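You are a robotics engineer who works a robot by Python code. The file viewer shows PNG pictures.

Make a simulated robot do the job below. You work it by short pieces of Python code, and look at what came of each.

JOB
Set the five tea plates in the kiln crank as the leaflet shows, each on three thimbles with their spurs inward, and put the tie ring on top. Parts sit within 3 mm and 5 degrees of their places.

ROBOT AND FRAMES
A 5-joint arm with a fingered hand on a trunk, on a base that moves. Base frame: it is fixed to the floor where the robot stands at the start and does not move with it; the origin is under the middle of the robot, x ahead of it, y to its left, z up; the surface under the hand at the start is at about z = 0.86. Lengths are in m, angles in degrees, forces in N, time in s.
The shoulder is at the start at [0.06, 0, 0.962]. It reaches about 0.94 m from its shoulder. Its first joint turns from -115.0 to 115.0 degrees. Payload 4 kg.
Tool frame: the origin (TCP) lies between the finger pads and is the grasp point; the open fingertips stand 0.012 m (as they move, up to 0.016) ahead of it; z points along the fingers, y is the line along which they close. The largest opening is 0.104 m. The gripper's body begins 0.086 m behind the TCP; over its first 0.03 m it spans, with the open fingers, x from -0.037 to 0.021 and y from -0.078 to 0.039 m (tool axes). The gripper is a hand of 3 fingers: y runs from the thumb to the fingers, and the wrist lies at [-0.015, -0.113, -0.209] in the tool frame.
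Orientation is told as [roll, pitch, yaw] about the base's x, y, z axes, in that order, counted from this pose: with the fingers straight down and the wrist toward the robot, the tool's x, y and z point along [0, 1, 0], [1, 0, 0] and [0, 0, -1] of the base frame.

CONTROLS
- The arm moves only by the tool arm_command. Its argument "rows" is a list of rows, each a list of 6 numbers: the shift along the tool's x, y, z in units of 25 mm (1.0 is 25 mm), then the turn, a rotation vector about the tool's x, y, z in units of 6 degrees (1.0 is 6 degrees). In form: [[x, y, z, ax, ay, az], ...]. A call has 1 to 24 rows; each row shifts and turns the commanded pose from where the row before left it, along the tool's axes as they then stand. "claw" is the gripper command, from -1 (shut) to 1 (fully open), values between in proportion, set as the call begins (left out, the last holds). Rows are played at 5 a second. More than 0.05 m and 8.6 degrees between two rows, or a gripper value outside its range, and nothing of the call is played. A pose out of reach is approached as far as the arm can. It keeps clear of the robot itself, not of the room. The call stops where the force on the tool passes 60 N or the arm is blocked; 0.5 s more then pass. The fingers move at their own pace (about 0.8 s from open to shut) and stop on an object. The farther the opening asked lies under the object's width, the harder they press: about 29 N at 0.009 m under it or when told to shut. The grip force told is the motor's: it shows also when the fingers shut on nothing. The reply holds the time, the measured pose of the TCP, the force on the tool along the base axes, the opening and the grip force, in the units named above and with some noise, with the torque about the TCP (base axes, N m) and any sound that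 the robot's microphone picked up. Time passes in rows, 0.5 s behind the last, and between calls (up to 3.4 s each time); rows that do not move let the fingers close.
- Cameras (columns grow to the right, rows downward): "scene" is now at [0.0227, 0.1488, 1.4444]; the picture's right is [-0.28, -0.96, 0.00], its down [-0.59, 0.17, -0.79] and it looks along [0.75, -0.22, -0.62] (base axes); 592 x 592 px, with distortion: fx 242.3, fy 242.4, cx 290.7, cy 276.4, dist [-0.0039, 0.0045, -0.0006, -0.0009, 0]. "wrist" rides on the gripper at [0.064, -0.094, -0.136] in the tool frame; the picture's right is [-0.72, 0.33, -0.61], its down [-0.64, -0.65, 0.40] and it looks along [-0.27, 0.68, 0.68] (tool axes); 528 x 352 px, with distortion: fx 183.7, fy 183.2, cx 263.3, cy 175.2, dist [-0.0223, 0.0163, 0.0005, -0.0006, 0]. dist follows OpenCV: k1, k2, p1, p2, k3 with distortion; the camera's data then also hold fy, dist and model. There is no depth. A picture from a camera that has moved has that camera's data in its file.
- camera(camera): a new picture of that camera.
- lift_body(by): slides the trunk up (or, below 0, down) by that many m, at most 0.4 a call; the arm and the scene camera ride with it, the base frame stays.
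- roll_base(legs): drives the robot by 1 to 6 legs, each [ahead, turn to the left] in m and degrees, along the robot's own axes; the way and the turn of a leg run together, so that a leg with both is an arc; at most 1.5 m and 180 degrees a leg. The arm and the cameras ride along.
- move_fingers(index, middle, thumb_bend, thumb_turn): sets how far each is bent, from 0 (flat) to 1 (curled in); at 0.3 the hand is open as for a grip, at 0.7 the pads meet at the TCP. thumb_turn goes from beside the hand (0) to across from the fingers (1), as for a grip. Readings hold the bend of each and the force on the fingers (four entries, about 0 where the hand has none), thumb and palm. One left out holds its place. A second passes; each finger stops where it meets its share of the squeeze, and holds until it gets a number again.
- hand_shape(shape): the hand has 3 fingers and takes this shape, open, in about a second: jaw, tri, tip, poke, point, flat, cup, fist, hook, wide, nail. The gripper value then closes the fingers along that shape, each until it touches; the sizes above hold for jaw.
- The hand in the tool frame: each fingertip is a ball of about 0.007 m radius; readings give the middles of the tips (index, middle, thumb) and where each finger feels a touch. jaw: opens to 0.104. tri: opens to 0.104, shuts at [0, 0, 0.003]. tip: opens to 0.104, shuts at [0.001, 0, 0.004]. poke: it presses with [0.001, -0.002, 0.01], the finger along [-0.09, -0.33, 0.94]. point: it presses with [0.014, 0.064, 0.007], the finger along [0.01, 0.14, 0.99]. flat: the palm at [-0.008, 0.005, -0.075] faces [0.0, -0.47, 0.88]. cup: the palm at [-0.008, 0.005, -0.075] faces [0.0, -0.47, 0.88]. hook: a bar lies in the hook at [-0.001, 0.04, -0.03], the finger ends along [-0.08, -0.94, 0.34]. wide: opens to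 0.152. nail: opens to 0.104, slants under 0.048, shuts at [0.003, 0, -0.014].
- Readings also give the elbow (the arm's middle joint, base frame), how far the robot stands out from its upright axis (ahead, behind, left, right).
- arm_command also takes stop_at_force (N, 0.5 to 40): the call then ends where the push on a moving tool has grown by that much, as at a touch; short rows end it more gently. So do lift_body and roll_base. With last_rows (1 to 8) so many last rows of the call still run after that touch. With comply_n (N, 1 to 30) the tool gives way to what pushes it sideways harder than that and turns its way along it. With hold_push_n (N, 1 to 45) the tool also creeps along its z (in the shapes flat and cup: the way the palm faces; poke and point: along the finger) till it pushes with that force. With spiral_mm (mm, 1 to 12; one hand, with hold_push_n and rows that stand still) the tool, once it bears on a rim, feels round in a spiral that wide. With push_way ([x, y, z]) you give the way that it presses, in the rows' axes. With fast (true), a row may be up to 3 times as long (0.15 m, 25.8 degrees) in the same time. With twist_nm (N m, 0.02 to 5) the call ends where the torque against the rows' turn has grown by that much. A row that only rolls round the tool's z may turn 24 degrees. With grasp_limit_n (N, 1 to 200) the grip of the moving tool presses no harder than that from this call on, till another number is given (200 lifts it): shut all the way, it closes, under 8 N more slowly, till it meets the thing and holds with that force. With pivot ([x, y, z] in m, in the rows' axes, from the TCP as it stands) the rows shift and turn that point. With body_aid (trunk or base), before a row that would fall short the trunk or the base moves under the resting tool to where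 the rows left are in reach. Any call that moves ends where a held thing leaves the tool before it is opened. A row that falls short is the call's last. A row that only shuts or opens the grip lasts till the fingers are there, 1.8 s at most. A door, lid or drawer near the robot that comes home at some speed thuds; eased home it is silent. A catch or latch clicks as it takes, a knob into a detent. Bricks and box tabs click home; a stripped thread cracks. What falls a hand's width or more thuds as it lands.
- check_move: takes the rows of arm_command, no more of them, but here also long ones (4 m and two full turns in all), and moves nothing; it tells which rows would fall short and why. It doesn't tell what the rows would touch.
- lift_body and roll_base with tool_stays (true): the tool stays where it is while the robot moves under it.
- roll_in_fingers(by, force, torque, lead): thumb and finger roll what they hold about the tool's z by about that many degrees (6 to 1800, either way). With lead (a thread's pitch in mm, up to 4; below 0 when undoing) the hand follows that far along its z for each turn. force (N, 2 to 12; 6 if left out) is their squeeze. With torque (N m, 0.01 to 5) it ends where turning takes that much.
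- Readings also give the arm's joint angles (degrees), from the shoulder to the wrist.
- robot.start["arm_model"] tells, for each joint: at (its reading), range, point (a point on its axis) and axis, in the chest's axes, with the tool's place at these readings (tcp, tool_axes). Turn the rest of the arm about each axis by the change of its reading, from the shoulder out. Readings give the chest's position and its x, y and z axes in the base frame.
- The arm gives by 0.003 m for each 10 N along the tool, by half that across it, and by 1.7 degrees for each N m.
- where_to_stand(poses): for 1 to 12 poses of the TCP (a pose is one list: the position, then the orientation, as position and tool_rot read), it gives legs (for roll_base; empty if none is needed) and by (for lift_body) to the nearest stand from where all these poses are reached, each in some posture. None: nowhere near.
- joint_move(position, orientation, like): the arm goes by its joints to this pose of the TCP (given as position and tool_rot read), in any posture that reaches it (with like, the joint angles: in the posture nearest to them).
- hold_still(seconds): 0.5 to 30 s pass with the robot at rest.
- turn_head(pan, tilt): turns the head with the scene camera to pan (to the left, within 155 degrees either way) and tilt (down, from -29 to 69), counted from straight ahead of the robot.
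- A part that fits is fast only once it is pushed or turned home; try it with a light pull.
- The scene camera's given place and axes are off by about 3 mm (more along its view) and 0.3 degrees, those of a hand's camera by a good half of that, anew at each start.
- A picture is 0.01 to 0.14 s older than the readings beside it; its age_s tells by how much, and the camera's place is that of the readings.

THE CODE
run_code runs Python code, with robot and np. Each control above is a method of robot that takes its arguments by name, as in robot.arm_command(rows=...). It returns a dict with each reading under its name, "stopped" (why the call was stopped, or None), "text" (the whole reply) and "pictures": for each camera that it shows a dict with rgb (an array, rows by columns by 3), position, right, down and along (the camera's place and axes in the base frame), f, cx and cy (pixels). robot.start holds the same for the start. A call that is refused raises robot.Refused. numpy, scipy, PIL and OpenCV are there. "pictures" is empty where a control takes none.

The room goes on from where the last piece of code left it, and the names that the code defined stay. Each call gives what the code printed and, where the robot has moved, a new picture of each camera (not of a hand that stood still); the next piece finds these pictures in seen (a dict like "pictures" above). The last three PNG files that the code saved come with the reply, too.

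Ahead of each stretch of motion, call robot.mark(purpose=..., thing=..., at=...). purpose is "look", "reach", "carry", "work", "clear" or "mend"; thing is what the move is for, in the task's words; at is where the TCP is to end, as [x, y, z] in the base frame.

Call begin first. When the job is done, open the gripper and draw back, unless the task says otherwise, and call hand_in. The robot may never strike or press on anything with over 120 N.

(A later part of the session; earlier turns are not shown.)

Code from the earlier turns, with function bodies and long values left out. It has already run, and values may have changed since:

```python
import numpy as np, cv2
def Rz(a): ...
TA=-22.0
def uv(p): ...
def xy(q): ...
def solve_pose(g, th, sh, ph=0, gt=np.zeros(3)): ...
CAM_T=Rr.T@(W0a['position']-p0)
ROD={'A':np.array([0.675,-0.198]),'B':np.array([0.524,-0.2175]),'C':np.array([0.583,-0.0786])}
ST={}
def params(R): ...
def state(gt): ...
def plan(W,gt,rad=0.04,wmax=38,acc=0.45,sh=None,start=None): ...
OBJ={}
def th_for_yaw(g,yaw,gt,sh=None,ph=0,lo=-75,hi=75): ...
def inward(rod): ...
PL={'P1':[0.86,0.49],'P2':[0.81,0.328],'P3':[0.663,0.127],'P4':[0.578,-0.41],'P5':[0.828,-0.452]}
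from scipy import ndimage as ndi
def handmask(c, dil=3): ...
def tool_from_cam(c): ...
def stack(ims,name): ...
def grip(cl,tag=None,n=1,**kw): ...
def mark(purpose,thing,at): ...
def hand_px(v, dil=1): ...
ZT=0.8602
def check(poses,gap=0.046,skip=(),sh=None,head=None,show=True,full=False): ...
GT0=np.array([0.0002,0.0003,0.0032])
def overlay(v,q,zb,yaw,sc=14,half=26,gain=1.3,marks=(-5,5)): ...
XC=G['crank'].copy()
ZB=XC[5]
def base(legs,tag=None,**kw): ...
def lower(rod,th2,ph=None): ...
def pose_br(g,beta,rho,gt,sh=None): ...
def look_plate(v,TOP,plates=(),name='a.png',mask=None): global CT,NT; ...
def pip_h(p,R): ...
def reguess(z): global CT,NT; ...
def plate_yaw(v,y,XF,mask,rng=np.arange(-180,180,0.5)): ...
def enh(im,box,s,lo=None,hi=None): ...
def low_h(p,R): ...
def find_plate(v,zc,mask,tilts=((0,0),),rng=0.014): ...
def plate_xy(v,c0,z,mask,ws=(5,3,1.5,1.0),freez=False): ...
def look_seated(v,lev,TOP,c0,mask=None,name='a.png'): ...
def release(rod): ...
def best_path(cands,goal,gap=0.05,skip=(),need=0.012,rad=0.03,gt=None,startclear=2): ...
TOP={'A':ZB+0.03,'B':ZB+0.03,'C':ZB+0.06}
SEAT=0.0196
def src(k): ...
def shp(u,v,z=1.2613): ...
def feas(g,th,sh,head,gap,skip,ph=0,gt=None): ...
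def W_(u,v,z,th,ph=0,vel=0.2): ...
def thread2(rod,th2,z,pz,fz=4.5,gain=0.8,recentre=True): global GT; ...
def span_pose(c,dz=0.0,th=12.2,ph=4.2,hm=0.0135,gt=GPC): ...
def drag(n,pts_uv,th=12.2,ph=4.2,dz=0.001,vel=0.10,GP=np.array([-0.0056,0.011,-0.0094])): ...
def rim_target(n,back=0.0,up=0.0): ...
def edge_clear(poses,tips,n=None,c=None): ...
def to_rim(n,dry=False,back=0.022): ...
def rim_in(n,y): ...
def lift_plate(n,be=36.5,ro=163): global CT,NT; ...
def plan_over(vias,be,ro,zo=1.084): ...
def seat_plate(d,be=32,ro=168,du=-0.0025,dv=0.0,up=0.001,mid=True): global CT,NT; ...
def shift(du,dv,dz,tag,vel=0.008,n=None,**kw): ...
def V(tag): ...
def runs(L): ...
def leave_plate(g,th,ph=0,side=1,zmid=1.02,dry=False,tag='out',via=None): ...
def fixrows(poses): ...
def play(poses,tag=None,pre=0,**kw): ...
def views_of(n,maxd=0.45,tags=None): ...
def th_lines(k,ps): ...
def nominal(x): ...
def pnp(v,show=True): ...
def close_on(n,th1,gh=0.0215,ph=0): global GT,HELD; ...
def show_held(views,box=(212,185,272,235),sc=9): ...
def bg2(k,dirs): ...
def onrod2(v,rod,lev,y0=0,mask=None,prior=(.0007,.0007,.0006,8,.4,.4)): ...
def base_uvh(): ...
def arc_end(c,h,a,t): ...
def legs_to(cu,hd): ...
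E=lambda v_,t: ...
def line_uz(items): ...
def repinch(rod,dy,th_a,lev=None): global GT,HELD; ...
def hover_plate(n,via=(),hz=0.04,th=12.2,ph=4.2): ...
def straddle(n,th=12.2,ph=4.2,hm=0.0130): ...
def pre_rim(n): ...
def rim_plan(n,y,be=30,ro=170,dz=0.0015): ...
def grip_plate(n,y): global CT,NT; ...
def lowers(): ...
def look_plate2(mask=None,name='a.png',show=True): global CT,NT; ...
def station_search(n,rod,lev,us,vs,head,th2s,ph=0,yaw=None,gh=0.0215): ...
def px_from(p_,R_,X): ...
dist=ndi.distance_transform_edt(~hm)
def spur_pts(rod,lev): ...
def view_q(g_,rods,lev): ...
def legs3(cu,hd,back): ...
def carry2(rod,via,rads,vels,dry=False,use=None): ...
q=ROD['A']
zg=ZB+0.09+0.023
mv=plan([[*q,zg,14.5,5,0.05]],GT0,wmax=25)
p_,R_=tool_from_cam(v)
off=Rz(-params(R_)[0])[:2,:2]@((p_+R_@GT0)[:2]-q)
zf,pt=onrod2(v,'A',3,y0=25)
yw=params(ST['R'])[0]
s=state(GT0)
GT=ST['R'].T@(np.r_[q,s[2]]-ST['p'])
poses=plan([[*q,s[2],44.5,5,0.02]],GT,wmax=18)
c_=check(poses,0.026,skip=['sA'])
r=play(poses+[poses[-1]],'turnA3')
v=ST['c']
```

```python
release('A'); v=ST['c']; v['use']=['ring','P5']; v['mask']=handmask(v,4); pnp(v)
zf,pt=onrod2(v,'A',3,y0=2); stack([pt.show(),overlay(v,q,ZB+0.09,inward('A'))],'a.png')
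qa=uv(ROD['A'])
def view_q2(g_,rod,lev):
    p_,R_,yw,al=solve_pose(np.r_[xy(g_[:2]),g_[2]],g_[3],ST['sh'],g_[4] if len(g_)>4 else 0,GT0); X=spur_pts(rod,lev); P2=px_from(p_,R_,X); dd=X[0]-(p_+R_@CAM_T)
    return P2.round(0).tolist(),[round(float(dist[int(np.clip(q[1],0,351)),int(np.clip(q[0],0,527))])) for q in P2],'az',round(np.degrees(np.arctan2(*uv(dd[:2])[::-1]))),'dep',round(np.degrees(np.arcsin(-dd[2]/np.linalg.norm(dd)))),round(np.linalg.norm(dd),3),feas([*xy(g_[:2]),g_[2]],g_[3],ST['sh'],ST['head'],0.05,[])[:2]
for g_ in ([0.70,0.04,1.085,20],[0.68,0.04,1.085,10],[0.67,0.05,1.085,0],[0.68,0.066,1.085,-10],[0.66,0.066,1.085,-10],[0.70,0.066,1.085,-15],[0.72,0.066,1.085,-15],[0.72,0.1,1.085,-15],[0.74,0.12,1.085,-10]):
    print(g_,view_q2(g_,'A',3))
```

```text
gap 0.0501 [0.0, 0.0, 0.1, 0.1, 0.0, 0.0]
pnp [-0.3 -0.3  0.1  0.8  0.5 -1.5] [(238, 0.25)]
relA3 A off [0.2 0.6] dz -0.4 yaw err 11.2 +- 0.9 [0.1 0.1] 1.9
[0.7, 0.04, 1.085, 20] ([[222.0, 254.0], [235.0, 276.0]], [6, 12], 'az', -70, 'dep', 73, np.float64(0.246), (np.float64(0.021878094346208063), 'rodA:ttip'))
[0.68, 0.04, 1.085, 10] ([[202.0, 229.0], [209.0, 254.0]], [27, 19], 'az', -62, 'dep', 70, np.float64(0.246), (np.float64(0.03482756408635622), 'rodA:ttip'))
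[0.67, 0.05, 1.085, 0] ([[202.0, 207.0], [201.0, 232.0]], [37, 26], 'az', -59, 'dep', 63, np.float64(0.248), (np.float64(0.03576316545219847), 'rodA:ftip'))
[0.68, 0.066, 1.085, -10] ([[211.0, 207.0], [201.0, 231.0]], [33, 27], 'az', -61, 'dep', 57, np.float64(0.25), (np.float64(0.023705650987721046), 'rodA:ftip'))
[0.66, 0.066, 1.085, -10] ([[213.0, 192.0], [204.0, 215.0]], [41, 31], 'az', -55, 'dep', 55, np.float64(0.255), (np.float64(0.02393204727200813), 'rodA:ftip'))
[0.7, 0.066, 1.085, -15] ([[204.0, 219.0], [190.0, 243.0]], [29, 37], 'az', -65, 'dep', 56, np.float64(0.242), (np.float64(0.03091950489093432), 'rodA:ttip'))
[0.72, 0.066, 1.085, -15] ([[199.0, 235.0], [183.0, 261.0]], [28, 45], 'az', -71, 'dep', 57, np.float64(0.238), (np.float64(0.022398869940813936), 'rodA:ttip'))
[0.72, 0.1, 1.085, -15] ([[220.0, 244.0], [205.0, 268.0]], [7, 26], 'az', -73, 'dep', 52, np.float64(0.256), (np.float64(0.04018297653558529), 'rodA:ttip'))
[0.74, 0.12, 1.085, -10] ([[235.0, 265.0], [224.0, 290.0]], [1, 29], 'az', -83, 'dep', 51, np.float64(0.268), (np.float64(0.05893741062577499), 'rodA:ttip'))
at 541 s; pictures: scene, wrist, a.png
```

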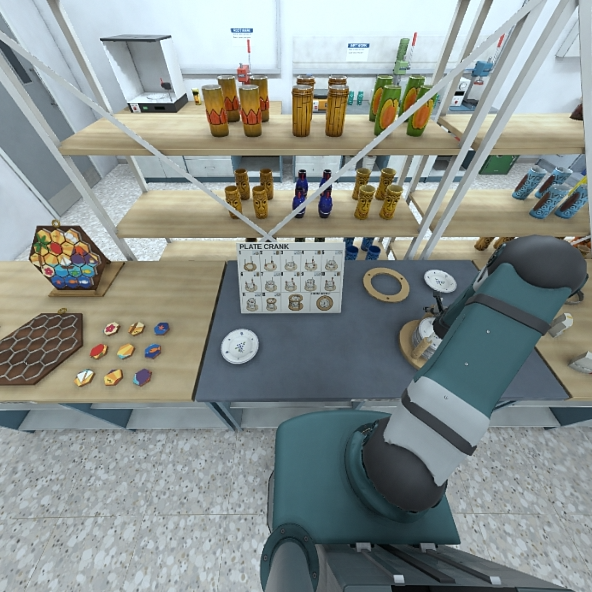

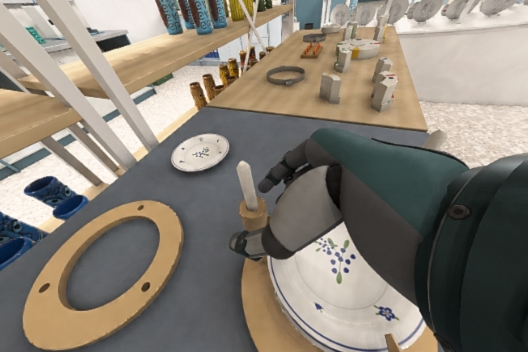

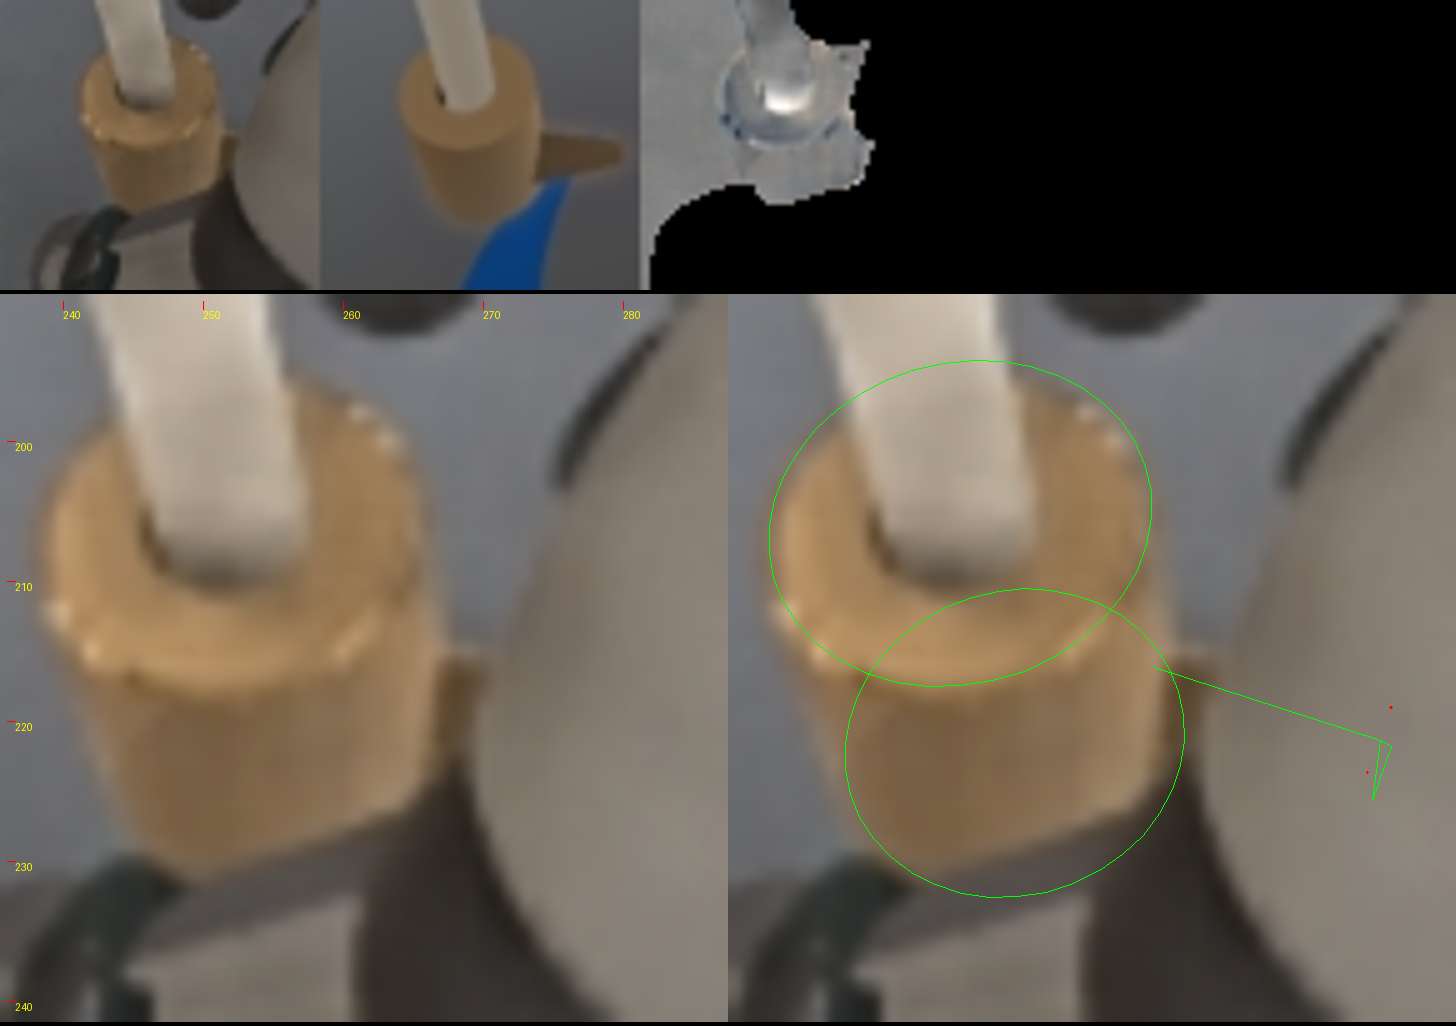

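```python
hm=hand_px(ST['c']); dist=ndi.distance_transform_edt(~hm)
for du in (-0.015,-0.025,-0.035):
  for dv in (0,-0.008):
    for zz_ in (1.005,1.025):
      for t in (24,34):
        g_=[qa[0]+du,qa[1]+dv,zz_,t,5]; o=view_q2(g_,'A',3); print(du,dv,zz_,t,o[:7],round(o[7][0]*1000),o[7][1])
```

```text
-0.015 0 1.005 24 ([[243.0, 202.0], [263.0, 226.0]], [14, 2], 'az', -65, 'dep', 62, np.float64(0.185)) 9 sA:ftip
-0.015 0 1.005 34 ([[242.0, 205.0], [267.0, 224.0]], [16, 1], 'az', -57, 'dep', 60, np.float64(0.186)) 11 sA:ftip
-0.015 0 1.025 24 ([[241.0, 210.0], [258.0, 232.0]], [17, 0], 'az', -65, 'dep', 64, np.float64(0.203)) 17 rodA:ftip
-0.015 0 1.025 34 ([[243.0, 214.0], [265.0, 232.0]], [12, 0], 'az', -57, 'dep', 63, np.float64(0.204)) 20 rodA:ftip
-0.015 -0.008 1.005 24 ([[238.0, 207.0], [258.0, 232.0]], [20, 0], 'az', -63, 'dep', 64, np.float64(0.182)) 12 sA:ttip
-0.015 -0.008 1.005 34 ([[238.0, 211.0], [263.0, 231.0]], [15, 0], 'az', -54, 'dep', 62, np.float64(0.183)) 10 sA:ttip
-0.015 -0.008 1.025 24 ([[236.0, 215.0], [254.0, 238.0]], [12, 0], 'az', -63, 'dep', 66, np.float64(0.2)) 21 rodA:ttip
-0.015 -0.008 1.025 34 ([[238.0, 220.0], [262.0, 238.0]], [6, 0], 'az', -54, 'dep', 64, np.float64(0.201)) 19 rodA:ttip
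-0.025 0 1.005 24 ([[236.0, 195.0], [255.0, 219.0]], [19, 9], 'az', -60, 'dep', 61, np.float64(0.187)) 12 sA:ftip
-0.025 0 1.005 34 ([[234.0, 201.0], [258.0, 220.0]], [22, 8], 'az', -52, 'dep', 58, np.float64(0.189)) 15 sA:ftip
-0.025 0 1.025 24 ([[234.0, 204.0], [252.0, 226.0]], [23, 4], 'az', -60, 'dep', 63, np.float64(0.205)) 21 rodA:ftip
-0.025 0 1.025 34 ([[235.0, 210.0], [257.0, 228.0]], [17, 1], 'az', -52, 'dep', 61, np.float64(0.206)) 24 rodA:ftip
-0.025 -0.008 1.005 24 ([[230.0, 201.0], [250.0, 225.0]], [25, 5], 'az', -58, 'dep', 63, np.float64(0.184)) 19 sA:ftip
-0.025 -0.008 1.005 34 ([[229.0, 207.0], [255.0, 226.0]], [22, 3], 'az', -50, 'dep', 60, np.float64(0.186)) 17 sA:ttip
-0.025 -0.008 1.025 24 ([[228.0, 209.0], [247.0, 231.0]], [20, 0], 'az', -58, 'dep', 65, np.float64(0.202)) 28 sA:ftip
-0.025 -0.008 1.025 34 ([[230.0, 216.0], [254.0, 234.0]], [13, 0], 'az', -50, 'dep', 63, np.float64(0.203)) 26 rodA:ttip
-0.035 0 1.005 24 ([[228.0, 190.0], [248.0, 213.0]], [25, 13], 'az', -55, 'dep', 59, np.float64(0.19)) 18 sA:ftip
-0.035 0 1.005 34 ([[225.0, 197.0], [250.0, 216.0]], [29, 12], 'az', -49, 'dep', 57, np.float64(0.192)) 22 sA:ftip
-0.035 0 1.025 24 ([[227.0, 199.0], [245.0, 220.0]], [28, 6], 'az', -55, 'dep', 62, np.float64(0.207)) 26 sA:ftip
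-0.035 0 1.025 34 ([[227.0, 206.0], [249.0, 224.0]], [24, 5], 'az', -49, 'dep', 60, np.float64(0.209)) 29 sA:ftip
-0.035 -0.008 1.005 24 ([[222.0, 195.0], [243.0, 219.0]], [31, 8], 'az', -53, 'dep', 61, np.float64(0.186)) 24 sA:ftip
-0.035 -0.008 1.005 34 ([[220.0, 203.0], [246.0, 222.0]], [30, 5], 'az', -46, 'dep', 58, np.float64(0.189)) 22 rodB:palm
-0.035 -0.008 1.025 24 ([[221.0, 204.0], [240.0, 226.0]], [29, 1], 'az', -53, 'dep', 64, np.float64(0.204)) 32 sA:ftip
-0.035 -0.008 1.025 34 ([[222.0, 212.0], [246.0, 230.0]], [20, 0], 'az', -46, 'dep', 61, np.float64(0.206)) 29 rodB:palm
at 541 s; pictures: none, as the robot has not moved
```

```python
mv=plan([W_(qa[0]-0.008,qa[1]-0.001,1.000,34,5,0.05),W_(qa[0]-0.034,qa[1]-0.001,1.006,24,5,0.06)],GT0,rad=0.01,wmax=25); c_=check(mv,0.05); assert c_[0]>0.005
mark('clear','thimble',mv[-1][0]); r=play(mv,'exA3',stop_at_force=4); print(r['stopped'])
v=ST['c']; v['use']=['ring','P5']; v['mask']=handmask(v,4); pnp(v)
zf,pt=onrod2(v,'A',3,y0=4); stack([pt.show(),overlay(v,q,ZB+0.09,inward('A'))],'a.png')
```

```text
7 rows; joint margins [ 69.  55.  27.  81. 111.] | clear: sA 9(ftip@0) rodC 13(flange@0) rodA 18(ftip@0) pl 29(ftip@0) rodB 39(palm@6)
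t 543.3 F [0.4, 0.1, -0.3] gap 0.0504 0.0  {'stops so far': 1}
  err mm [2.4 0.5 0.9] deg [ 0.03 -0.24  0.02]
None
pnp [-0.2 -0.1 -0.4  0.7  0.9 -1.1] [(248, 0.34)]
exA3 A off [0.4 1.2] dz 0.2 yaw err 12.0 +- 0.5 [ 0.4 -0.1] 3.7
at 543 s; pictures: scene, wrist, a.png
```

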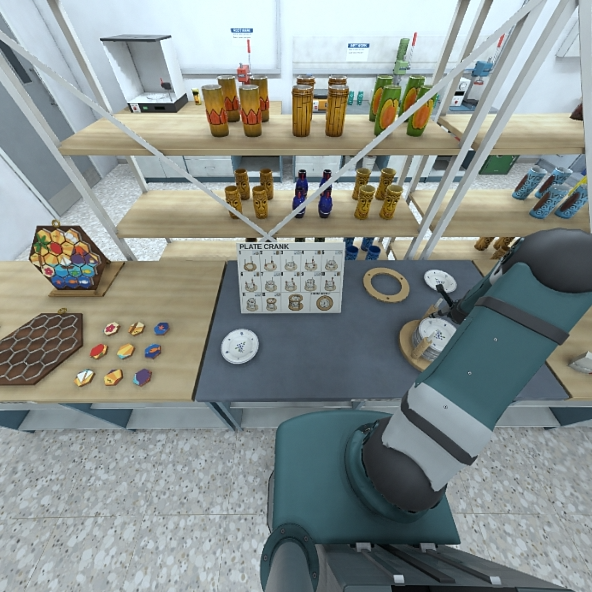

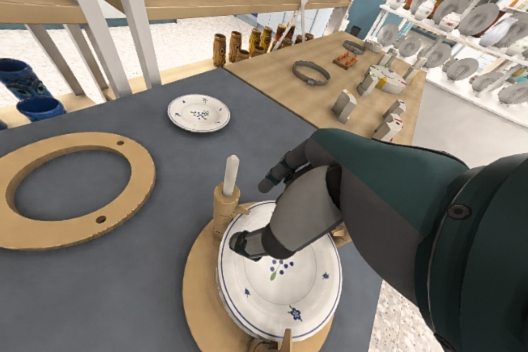

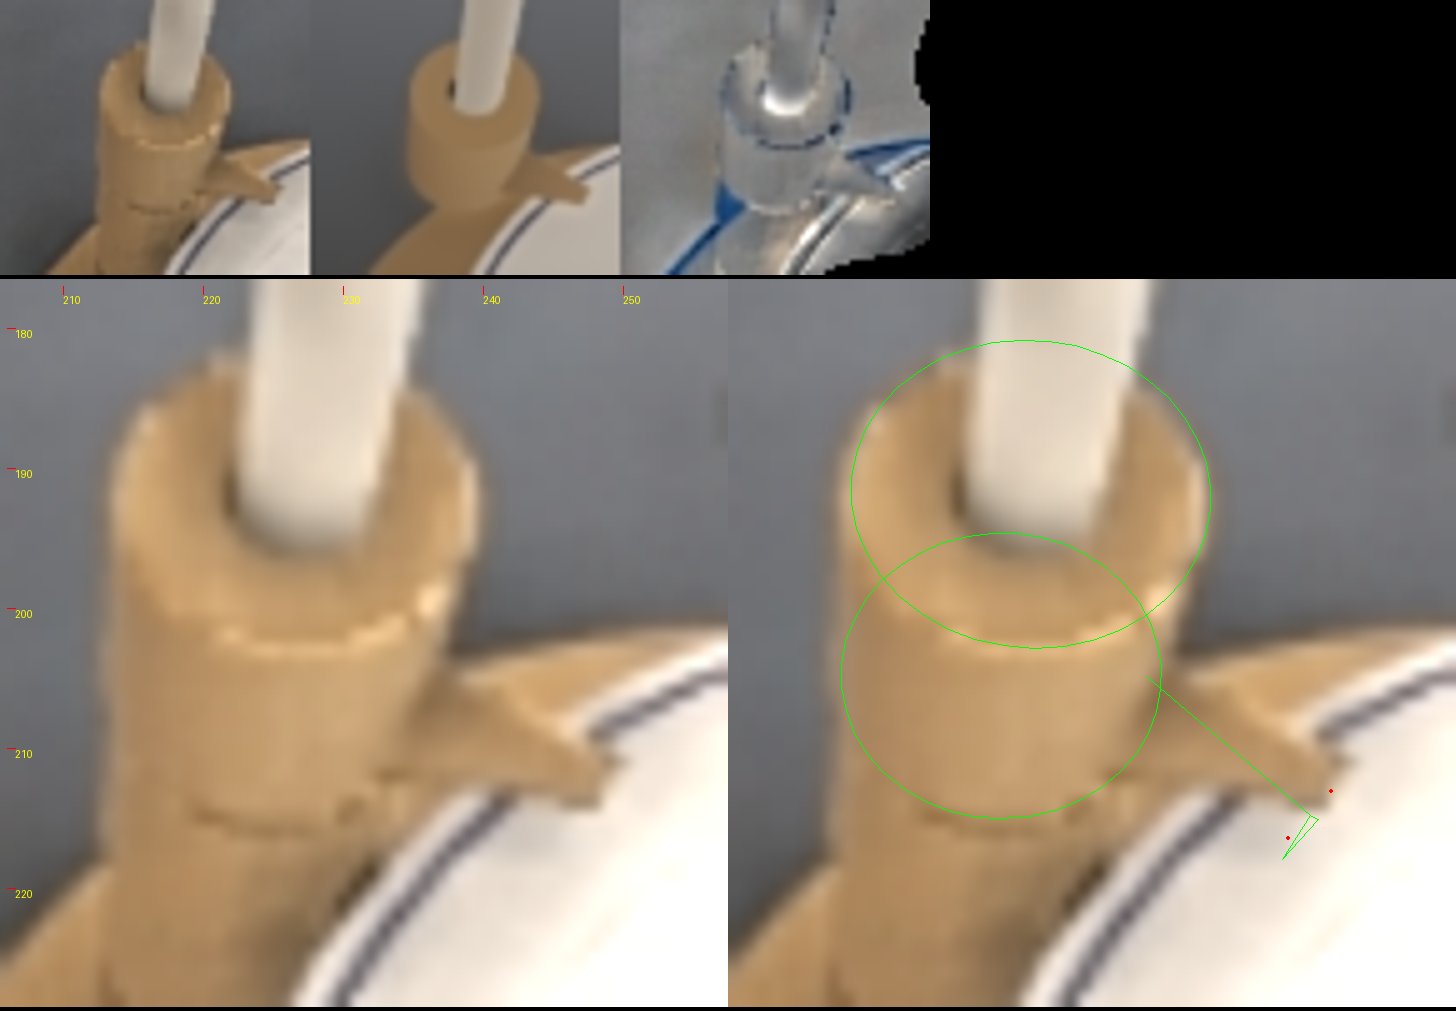

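```python
mv=plan([[*q,zg,21,5,0.05]],GT0,wmax=25); c_=check(mv,0.05); assert c_[0]>0.004
mark('mend','thimble',mv[-1][0]); r=play(mv+[mv[-1]],'reA3b',stop_at_force=4); print(r['stopped'],r['finger forces'])
v=ST['c']; v['use']=['ring','P5']; v['mask']=handmask(v,4); pnp(v)
p_,R_=tool_from_cam(v); off=Rz(-params(R_)[0])[:2,:2]@((p_+R_@GT0)[:2]-q); print('pinch-rod along/across mm',(off*1000).round(1),(p_+R_@GT0)[2]-ZB-0.09)
if abs(off[1])<0.0018 and abs(off[0])<0.003:
    grip(-1,'regripA3b',grasp_limit_n=5); yw=params(ST['R'])[0]; s=state(GT0); GT=ST['R'].T@(np.r_[q,s[2]]-ST['p']); print(GT)
    poses=plan([[*q,s[2],44,5,0.02]],GT,wmax=18); c_=check(poses,0.026,skip=['sA']); assert c_[0]>0.003
    r=play(poses+[poses[-1]],'turnA3b'); print('turned',round(params(ST['R'])[0]-yw,1),r['finger forces'],r['fingertips'])
    release('A'); v=ST['c']; v['use']=['ring','P5']; v['mask']=handmask(v,4); pnp(v)
    zf,pt=onrod2(v,'A',3,y0=2); stack([pt.show(),overlay(v,q,ZB+0.09,inward('A'))],'a.png')
```

```text
4 rows; joint margins [ 69.  56.  31. 102. 132.] | clear: sA 8(ftip@2) rodA 10(mid@3) pl 29(ttip@3) rodB 48(palm@0) rodC 58(flange@0)
t 545.1 F [0.3, -0.4, 0.0] gap 0.0504 0.1  {'stops so far': 1}
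  err mm [-1.1  0.2 -0.3] deg [ 0.1   0.   -0.04]
None [0.1, 0.0, 0.0, 0.0, 0.0, 0.0]
pnp [ 0.2 -0.2  0.5  1.2  0.9 -1.7] [(224, 0.48)]
pinch-rod along/across mm [ 0.1 -0.8] 0.023127749088970057
t 547.0 stop None p [0.669, -0.2012, 0.9981] [20.9, 5.0, -91.4] F [0.7, -1.3, -0.5] [0.0, -0.01, -0.01] gap 0.0204 5.0
  tips [[0.0004, 0.0161, 0.0045], [-0.0082, -0.0041, -0.0519], [-0.0002, -0.02, 0.0026]] ff [6.1, 0.0, 0.0, 0.0, 5.1, 0.1]
[ 0.0017 -0.0001  0.0038]
10 rows; joint margins [ 70.  59.  27.  79. 110.] | clear: rodA 7(ttip@0) rodC 10(flange@9) pl 26(ftip@9) rodB 45(palm@9) sB 45(palm@9)
t 549.5 F [0.0, 0.2, 2.7] gap 0.018 5.2  {'stops so far': 1}
  err mm [-0.5 -0.7  0.9] deg [-0.34  0.3   0.26]
turned -17.4 [5.8, 0.1, 0.0, 0.0, 5.7, 0.0] [[0.0004, 0.0161, 0.0045], [-0.0084, -0.003, -0.0572], [-0.0005, -0.0189, 0.0032]]
gap 0.0497 [0.1, 0.0, 0.0, 0.1, 0.0, 0.0]
pnp [ 0.8  0.  -0.   1.1  0.5 -1.4] [(243, 0.27)]
relA3 A off [0.6 0. ] dz -0.3 yaw err 0.5 +- 1.0 [ 0.1 -0. ] 2.0
at 551 s; pictures: scene, wrist, a.png
```

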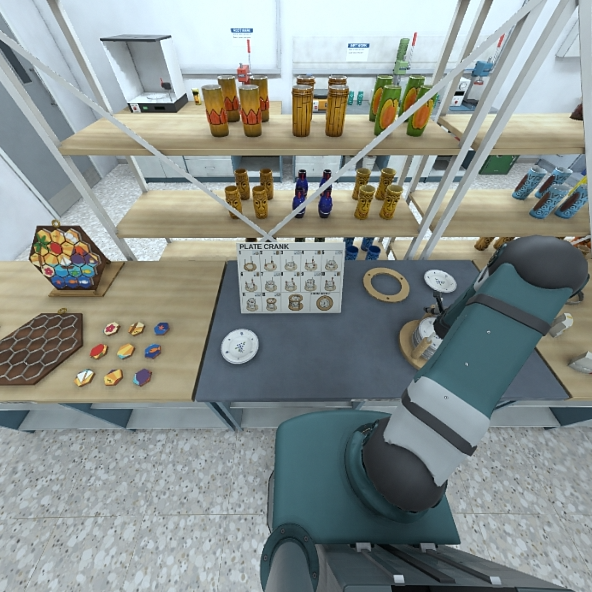

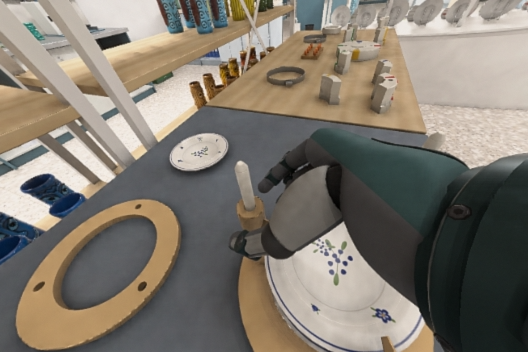

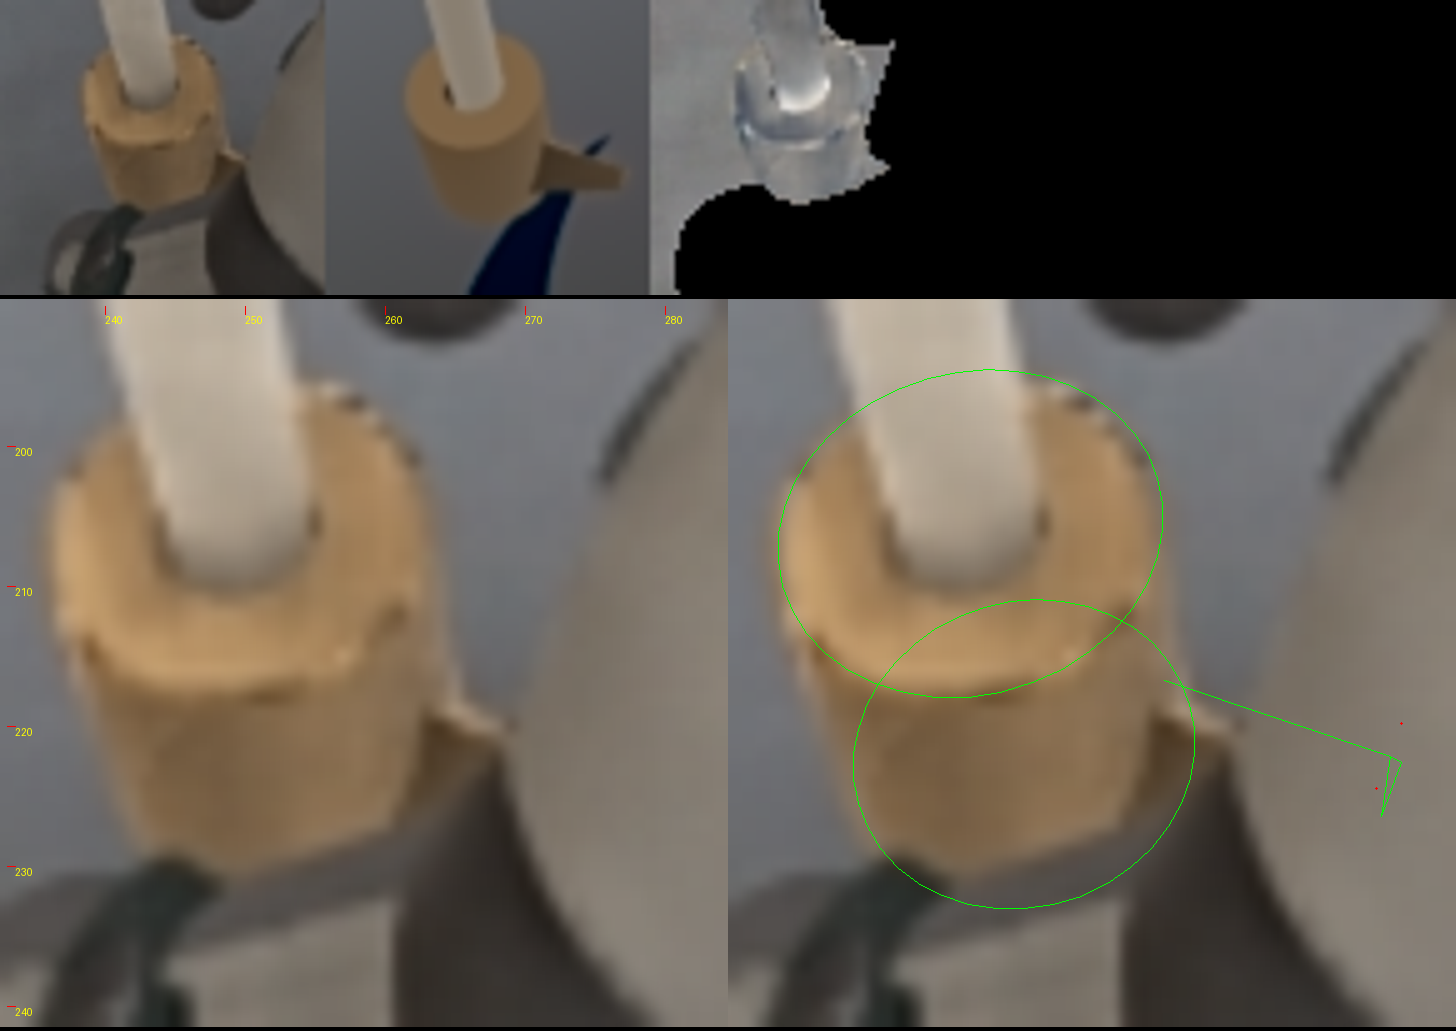

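```python
mv=plan([W_(qa[0]-0.008,qa[1]-0.001,1.001,34,5,0.05),W_(qa[0]-0.040,qa[1]-0.001,1.010,22,3,0.06)],GT0,rad=0.01,wmax=25); c_=check(mv,0.05); assert c_[0]>0.005
mark('clear','thimble',mv[-1][0]); r=play(mv,'exA3b',stop_at_force=4); print(r['stopped'])
v=ST['c']; v['use']=['ring','P5']; v['mask']=handmask(v,4); pnp(v)
zf,pt=onrod2(v,'A',3,y0=-2); zf,pt=onrod2(v,'A',3,y0=-2,prior=(.0003,.0003,.0003,8,.2,.2)); stack([pt.show(),overlay(v,zf[:2],zf[2],inward('A'))],'a.png')
```

```text
7 rows; joint margins [ 68.  54.  28.  82. 112.] | clear: sA 9(ttip@0) rodC 15(flange@0) rodA 18(ttip@0) pl 28(ftip@0) rodB 40(palm@6)
t 553.1 F [0.9, -0.5, -1.1] gap 0.0498 0.0  {'stops so far': 1}
  err mm [-0.2  1.   0.1] deg [ 0.15 -0.2  -0.19]
None
pnp [ 0.  -0.6  0.3 -0.2  0.3 -1.8] [(245, 0.37)]
exA3b A off [0.3 0.7] dz -0.3 yaw err -4.5 +- 0.4 [ 0.5 -0. ] 3.7
exA3b A off [0.3 0.4] dz -0.4 yaw err -4.5 +- 0.4 [ 0.1 -0. ] 3.7
at 553 s; pictures: scene, wrist, a.png
```

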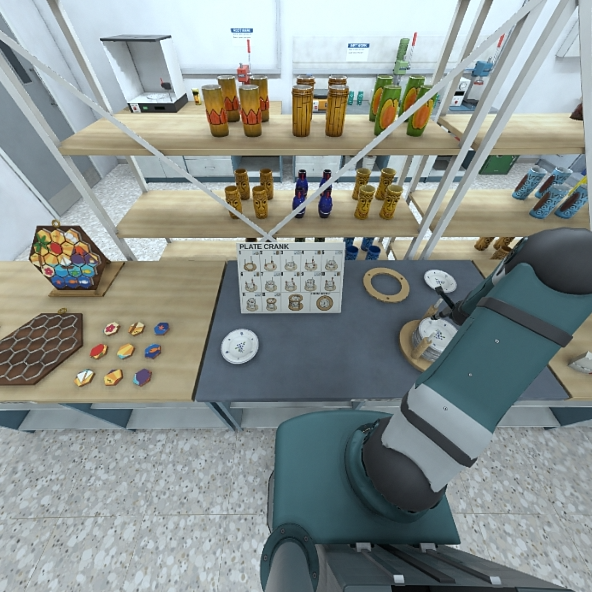

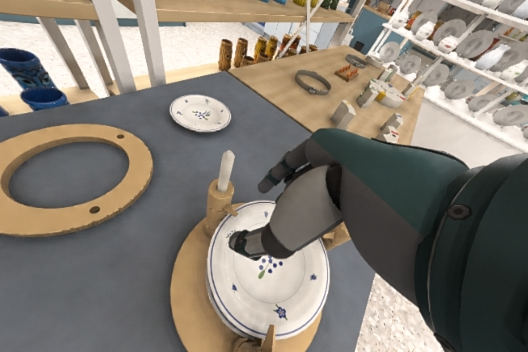

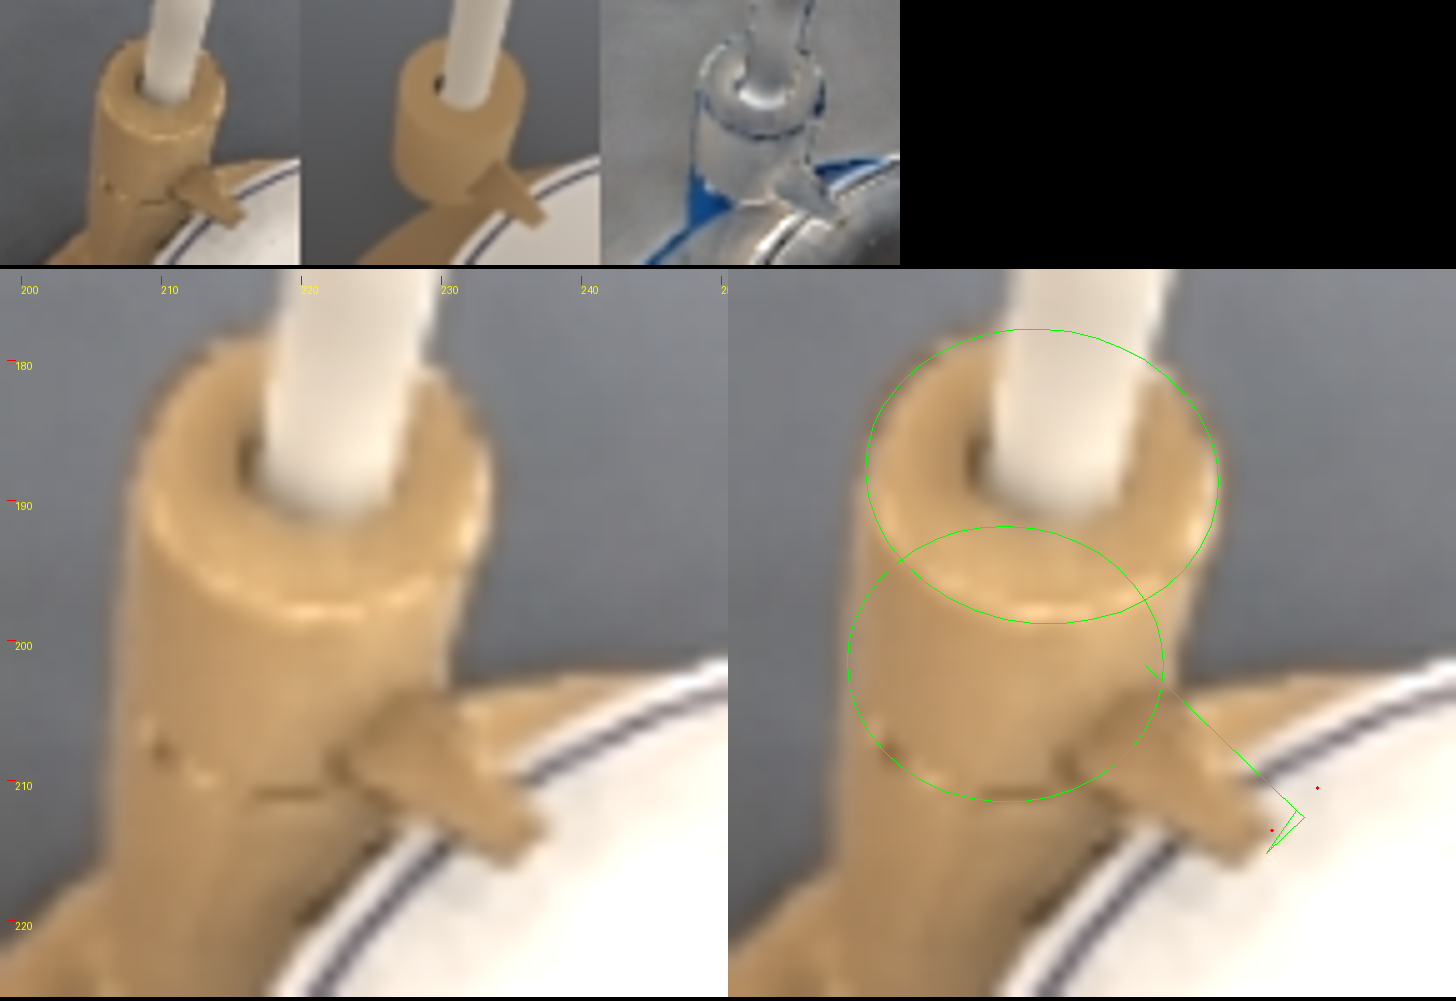

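```python
def stroke(rod,want,th_a,ph=0,lev=None,tag='re',via=()):
    global GT
    lev=ST['lev'] if lev is None else lev; q=ROD[rod]; zg=ZB+0.03*lev+0.023
    mv=plan([list(w) for w in via]+[[*q,zg,th_a,ph,0.05]],GT0,wmax=25); c_=check(mv,0.05); assert c_[0]>0.004 and c_[1]>1
    mark('mend','thimble',mv[-1][0]); r=play(mv+[mv[-1]],tag+rod,stop_at_force=4); assert r['stopped'] is None
    v=ST['c']; v['use']=[n for n in('ring','P5') if n in OBJ]; v['mask']=handmask(v,4); pnp(v)
    p_,R_=tool_from_cam(v); off=Rz(-params(R_)[0])[:2,:2]@((p_+R_@GT0)[:2]-q); print('pinch-rod along/across mm',(off*1000).round(1))
    if abs(off[1])>0.0019 or abs(off[0])>0.003: print('not centred'); return False
    dy=(want-1850*off[1])/0.83
    grip(-1,'regrip'+rod,grasp_limit_n=5); yw=params(ST['R'])[0]; s=state(GT0); GT=ST['R'].T@(np.r_[q,s[2]]-ST['p'])
    th_b=th_for_yaw(np.r_[q,s[2]],yw+dy,GT,ph=ph); print('dy',dy,'theta',s[3],'->',th_b)
    poses=plan([[*q,s[2],th_b,ph,0.02]],GT,wmax=12); c_=check(poses,0.026,skip=['s'+rod]); assert c_[0]>0.003
    play(poses+[poses[-1]],'turn'+rod); print('turned',round(params(ST['R'])[0]-yw,1)); return True
if stroke('A',4.5,31,ph=3):
    release('A')
    mv=plan([W_(qa[0]-0.008,qa[1]-0.001,1.001,25,3,0.05),W_(qa[0]-0.040,qa[1]-0.001,1.010,22,3,0.06)],GT0,rad=0.01,wmax=25); c_=check(mv,0.05); assert c_[0]>0.005
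    mark('clear','thimble',mv[-1][0]); r=play(mv,'exA3c',stop_at_force=4); print(r['stopped'])
    v=ST['c']; v['use']=['ring','P5']; v['mask']=handmask(v,4); pnp(v)
    zf,pt=onrod2(v,'A',3,y0=0); zf,pt=onrod2(v,'A',3,y0=0,prior=(.0003,.0003,.0003,8,.2,.2)); stack([pt.show(),overlay(v,zf[:2],zf[2],inward('A'))],'a.png')
```

```text
5 rows; joint margins [ 69.  55.  29.  93. 125.] | clear: sA 9(ftip@3) rodA 15(mid@4) pl 29(ttip@4) rodC 39(flange@4) rodB 42(palm@0)
t 555.2 F [0.3, -0.3, -0.5] gap 0.0498 0.0  {'stops so far': 1}
  err mm [1.3 1.1 0.1] deg [0.06 0.33 0.38]
pnp [-0.5  0.1  0.4  1.3  0.1 -1.9] [(225, 0.32)]
pinch-rod along/across mm [-1.3  0.6]
t 557.1 stop None p [0.6709, -0.2003, 0.9978] [30.7, 3.0, -99.1] F [-0.6, -0.6, -0.4] [-0.01, 0.01, 0.0] gap 0.0205 5.4
  tips [[-0.0007, 0.0186, 0.0035], [-0.0081, -0.0032, -0.052], [0.0001, -0.0187, 0.0036]] ff [5.8, 0.0, 0.0, 0.0, 4.7, 0.0]
dy 4.126552985907956 theta 30.652458363459026 -> 25.947585000633815
4 rows; joint margins [ 71.  60.  32.  94. 126.] | clear: rodA 6(ftip@3) pl 27(ttip@3) rodC 42(flange@0) rodB 63(palm@0) sB 71(palm@0)
t 558.3 F [-0.4, -1.2, 0.4] gap 0.0202 5.5  {'stops so far': 1}
  err mm [-0.4  0.2 -0.1] deg [-0.32 -0.33 -0.21]
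turned 3.9
gap 0.0501 [0.1, 0.0, 0.0, 0.0, 0.1, 0.1]
5 rows; joint margins [ 68.  54.  28.  99. 131.] | clear: sA 9(ftip@0) rodA 17(mid@0) pl 30(ttip@0) rodB 40(palm@4) rodC 52(flange@0)
t 562.0 F [-0.3, 0.2, -0.3] gap 0.0501 0.0  {'stops so far': 1}
  err mm [-0.3 -0.5 -0.3] deg [0.28 0.35 0.15]
None
pnp [-0.4 -0.3 -0.4  1.1 -0.  -1.3] [(243, 0.37)]
exA3c A off [-0.4  1.6] dz 0.3 yaw err 2.8 +- 0.4 [ 0.4 -0.4] 3.8
exA3c A off [-0.2  0.7] dz -0.4 yaw err 1.8 +- 0.4 [-0.  -0.2] 3.8
at 562 s; pictures: scene, wrist, a.png
```

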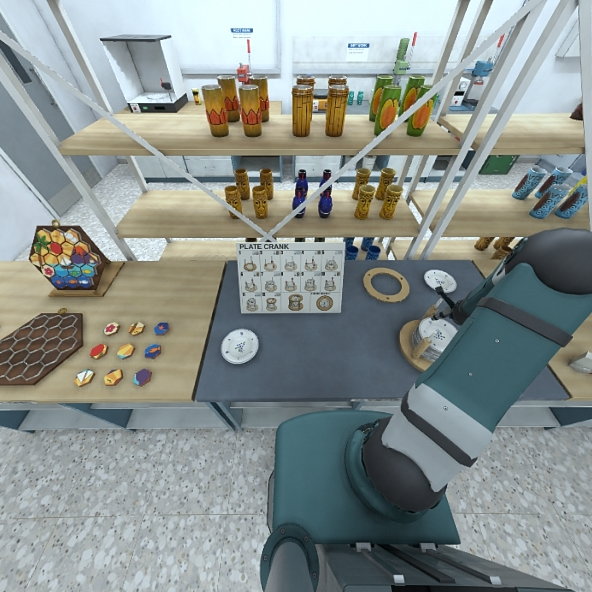

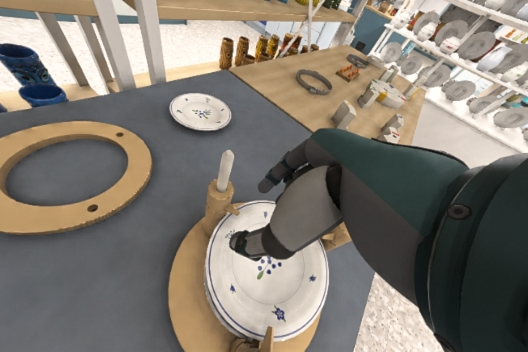

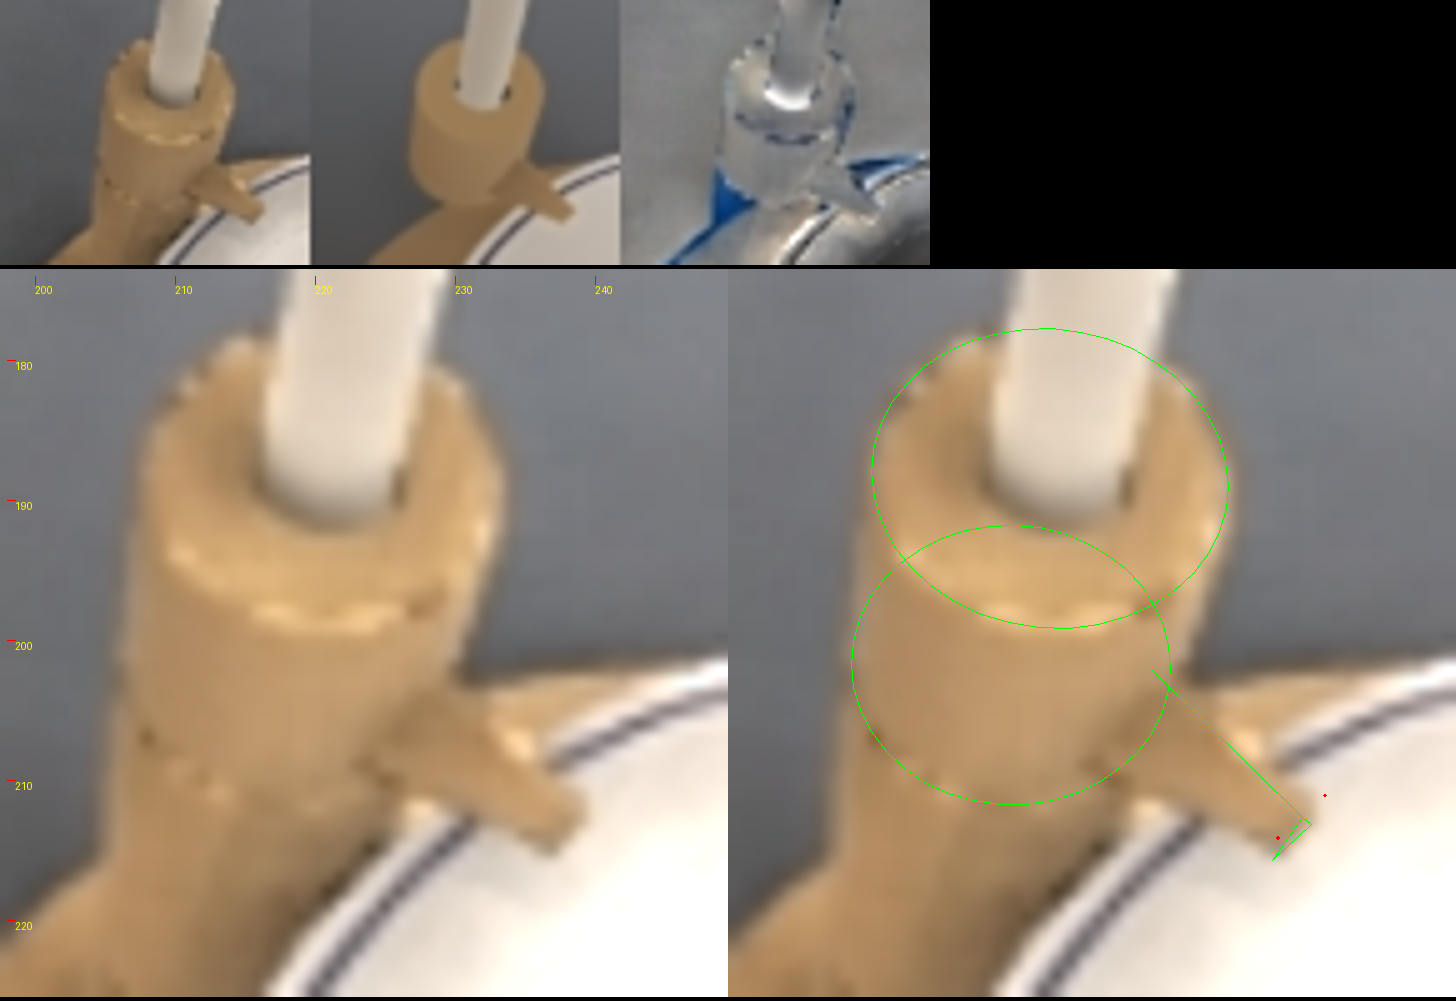

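```python
CT_,NT_=np.array([-0.0014,-0.0039,0.0518]),np.array([0.159,-0.912,-0.378])
sv=(ST['shape'],ST['ptips']); ST['shape']='wide'; ST['ptips']=np.array([[0.0069,0.0237,0.0077],[-0.0114,0.0191,0.0045],[0.008,0.0129,-0.0074]]); pl_=OBJ.pop('pl')
for us,vs in ((0.004,0.328),(0.0,0.423),(0.02,0.423)):
    sh=shp(us,vs); ps=[pose_br(np.r_[XC[:2],zz_],be,ro,CT_,sh)[:2] for zz_,be,ro in ((1.112,38,160),(1.03,37,156),(ZB+0.09+SEAT,32,162))]
    print(us,vs); check(ps,sh=sh,head=TA)
ST['shape'],ST['ptips']=sv; OBJ['pl']=pl_
mv=plan([W_(qa[0]-0.045,qa[1]+0.005,1.06,20,3,0.12),W_(0.68,0.20,1.11,14,4,0.2)],GT0,rad=0.04); c_=check(mv,0.05)
```

```text
0.004 0.328
3 rows; joint margins [ 87.  46.  32. 106.  10.] | clear: sC 36(ftip@2) rodC 45(ftip@2) sB 50(ftip@1) rodB 56(ftip@1) crank 94(ftip@2)
0.0 0.423
3 rows; joint margins [ 80.  52.  43. 111.  10.] | clear: sC 28(ftip@2) rodC 37(ftip@2) sB 56(ftip@1) rodB 62(ftip@1) crank 94(ftip@2)
0.02 0.423
3 rows; joint margins [ 80.  49.  39. 110.  10.] | clear: sC 27(ftip@2) rodC 36(ftip@2) sB 56(ftip@1) rodB 63(ftip@1) crank 94(ftip@2)
8 rows; joint margins [ 68.  34.  21. 102. 137.] | clear: rodA 20(ftip@3) sA 25(ftip@0) rodB 43(palm@0) pl 44(ftip@0) rodC 55(thumb@0)
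at 562 s; pictures: none, as the robot has not moved
```

```python
mv=plan([W_(qa[0]-0.045,qa[1]+0.005,1.06,20,3,0.12),W_(0.69,0.22,1.11,14,4,0.22),W_(0.72,0.58,1.07,12.2,4.2,0.22)],GT0,rad=0.05); c_=check(mv,0.05); assert c_[0]>0.012 and c_[1]>2
mark('reach','tea plate',np.r_[PL['P1'],ZT+0.03]); play(mv,'toP1')
r=base([[-0.232,0]],'rideP1'); print(r['stopped'])
hover_plate('P1')
```

```text
16 rows; joint margins [ 68.  33.  16. 102. 137.] | clear: rodA 16(ftip@2) sA 25(ftip@0) rodB 43(palm@0) pl 46(ftip@0) rodC 55(thumb@0)
t 565.7 F [-0.2, -0.5, -0.3] gap 0.0497 0.1  {'stops so far': 1}
  err mm [ 0.2 -1.2 -1.3] deg [ 0.02  0.02 -0.02]
t 567.5 stop None p [0.6758, 0.357, 1.0724] [12.2, 4.0, -23.8] F [1.1, -0.9, -0.1] [-0.01, 0.01, 0.03] gap 0.0497 0.0
base [0.1121, 0.41, -22.1] shoulder uv [0.0101 0.4235] 1.2613400000000001 head -0.10000000000000142 q [-15.4, 23.5, 0.0, 123.5, 0.0, -1.9, 21.7] {'stops so far': 1}
None
10 rows; joint margins [ 83.  43.  25. 107. 150.] | clear: P1 19(ftip@9) table 36(ftip@9) leaf 111(finger@9) X2 359(finger@9) X1 373(palm@9)
t 570.4 F [0.2, -0.4, -0.7] gap 0.0497 0.1  {'stops so far': 1}
  err mm [-1.6 -0.2  2. ] deg [ 0.13 -0.19 -0.21]
t 571.3 stop None p [0.8667, 0.4992, 0.9122] [12.3, 4.0, -10.6] F [0.3, 0.5, 0.5] [0.01, -0.02, 0.02] gap 0.1504 0.2
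[0.6185 0.7812] (68, 49, np.float64(0.053)) shift [-1.   0.3]
at 571 s; pictures: scene, wrist, a.png
```

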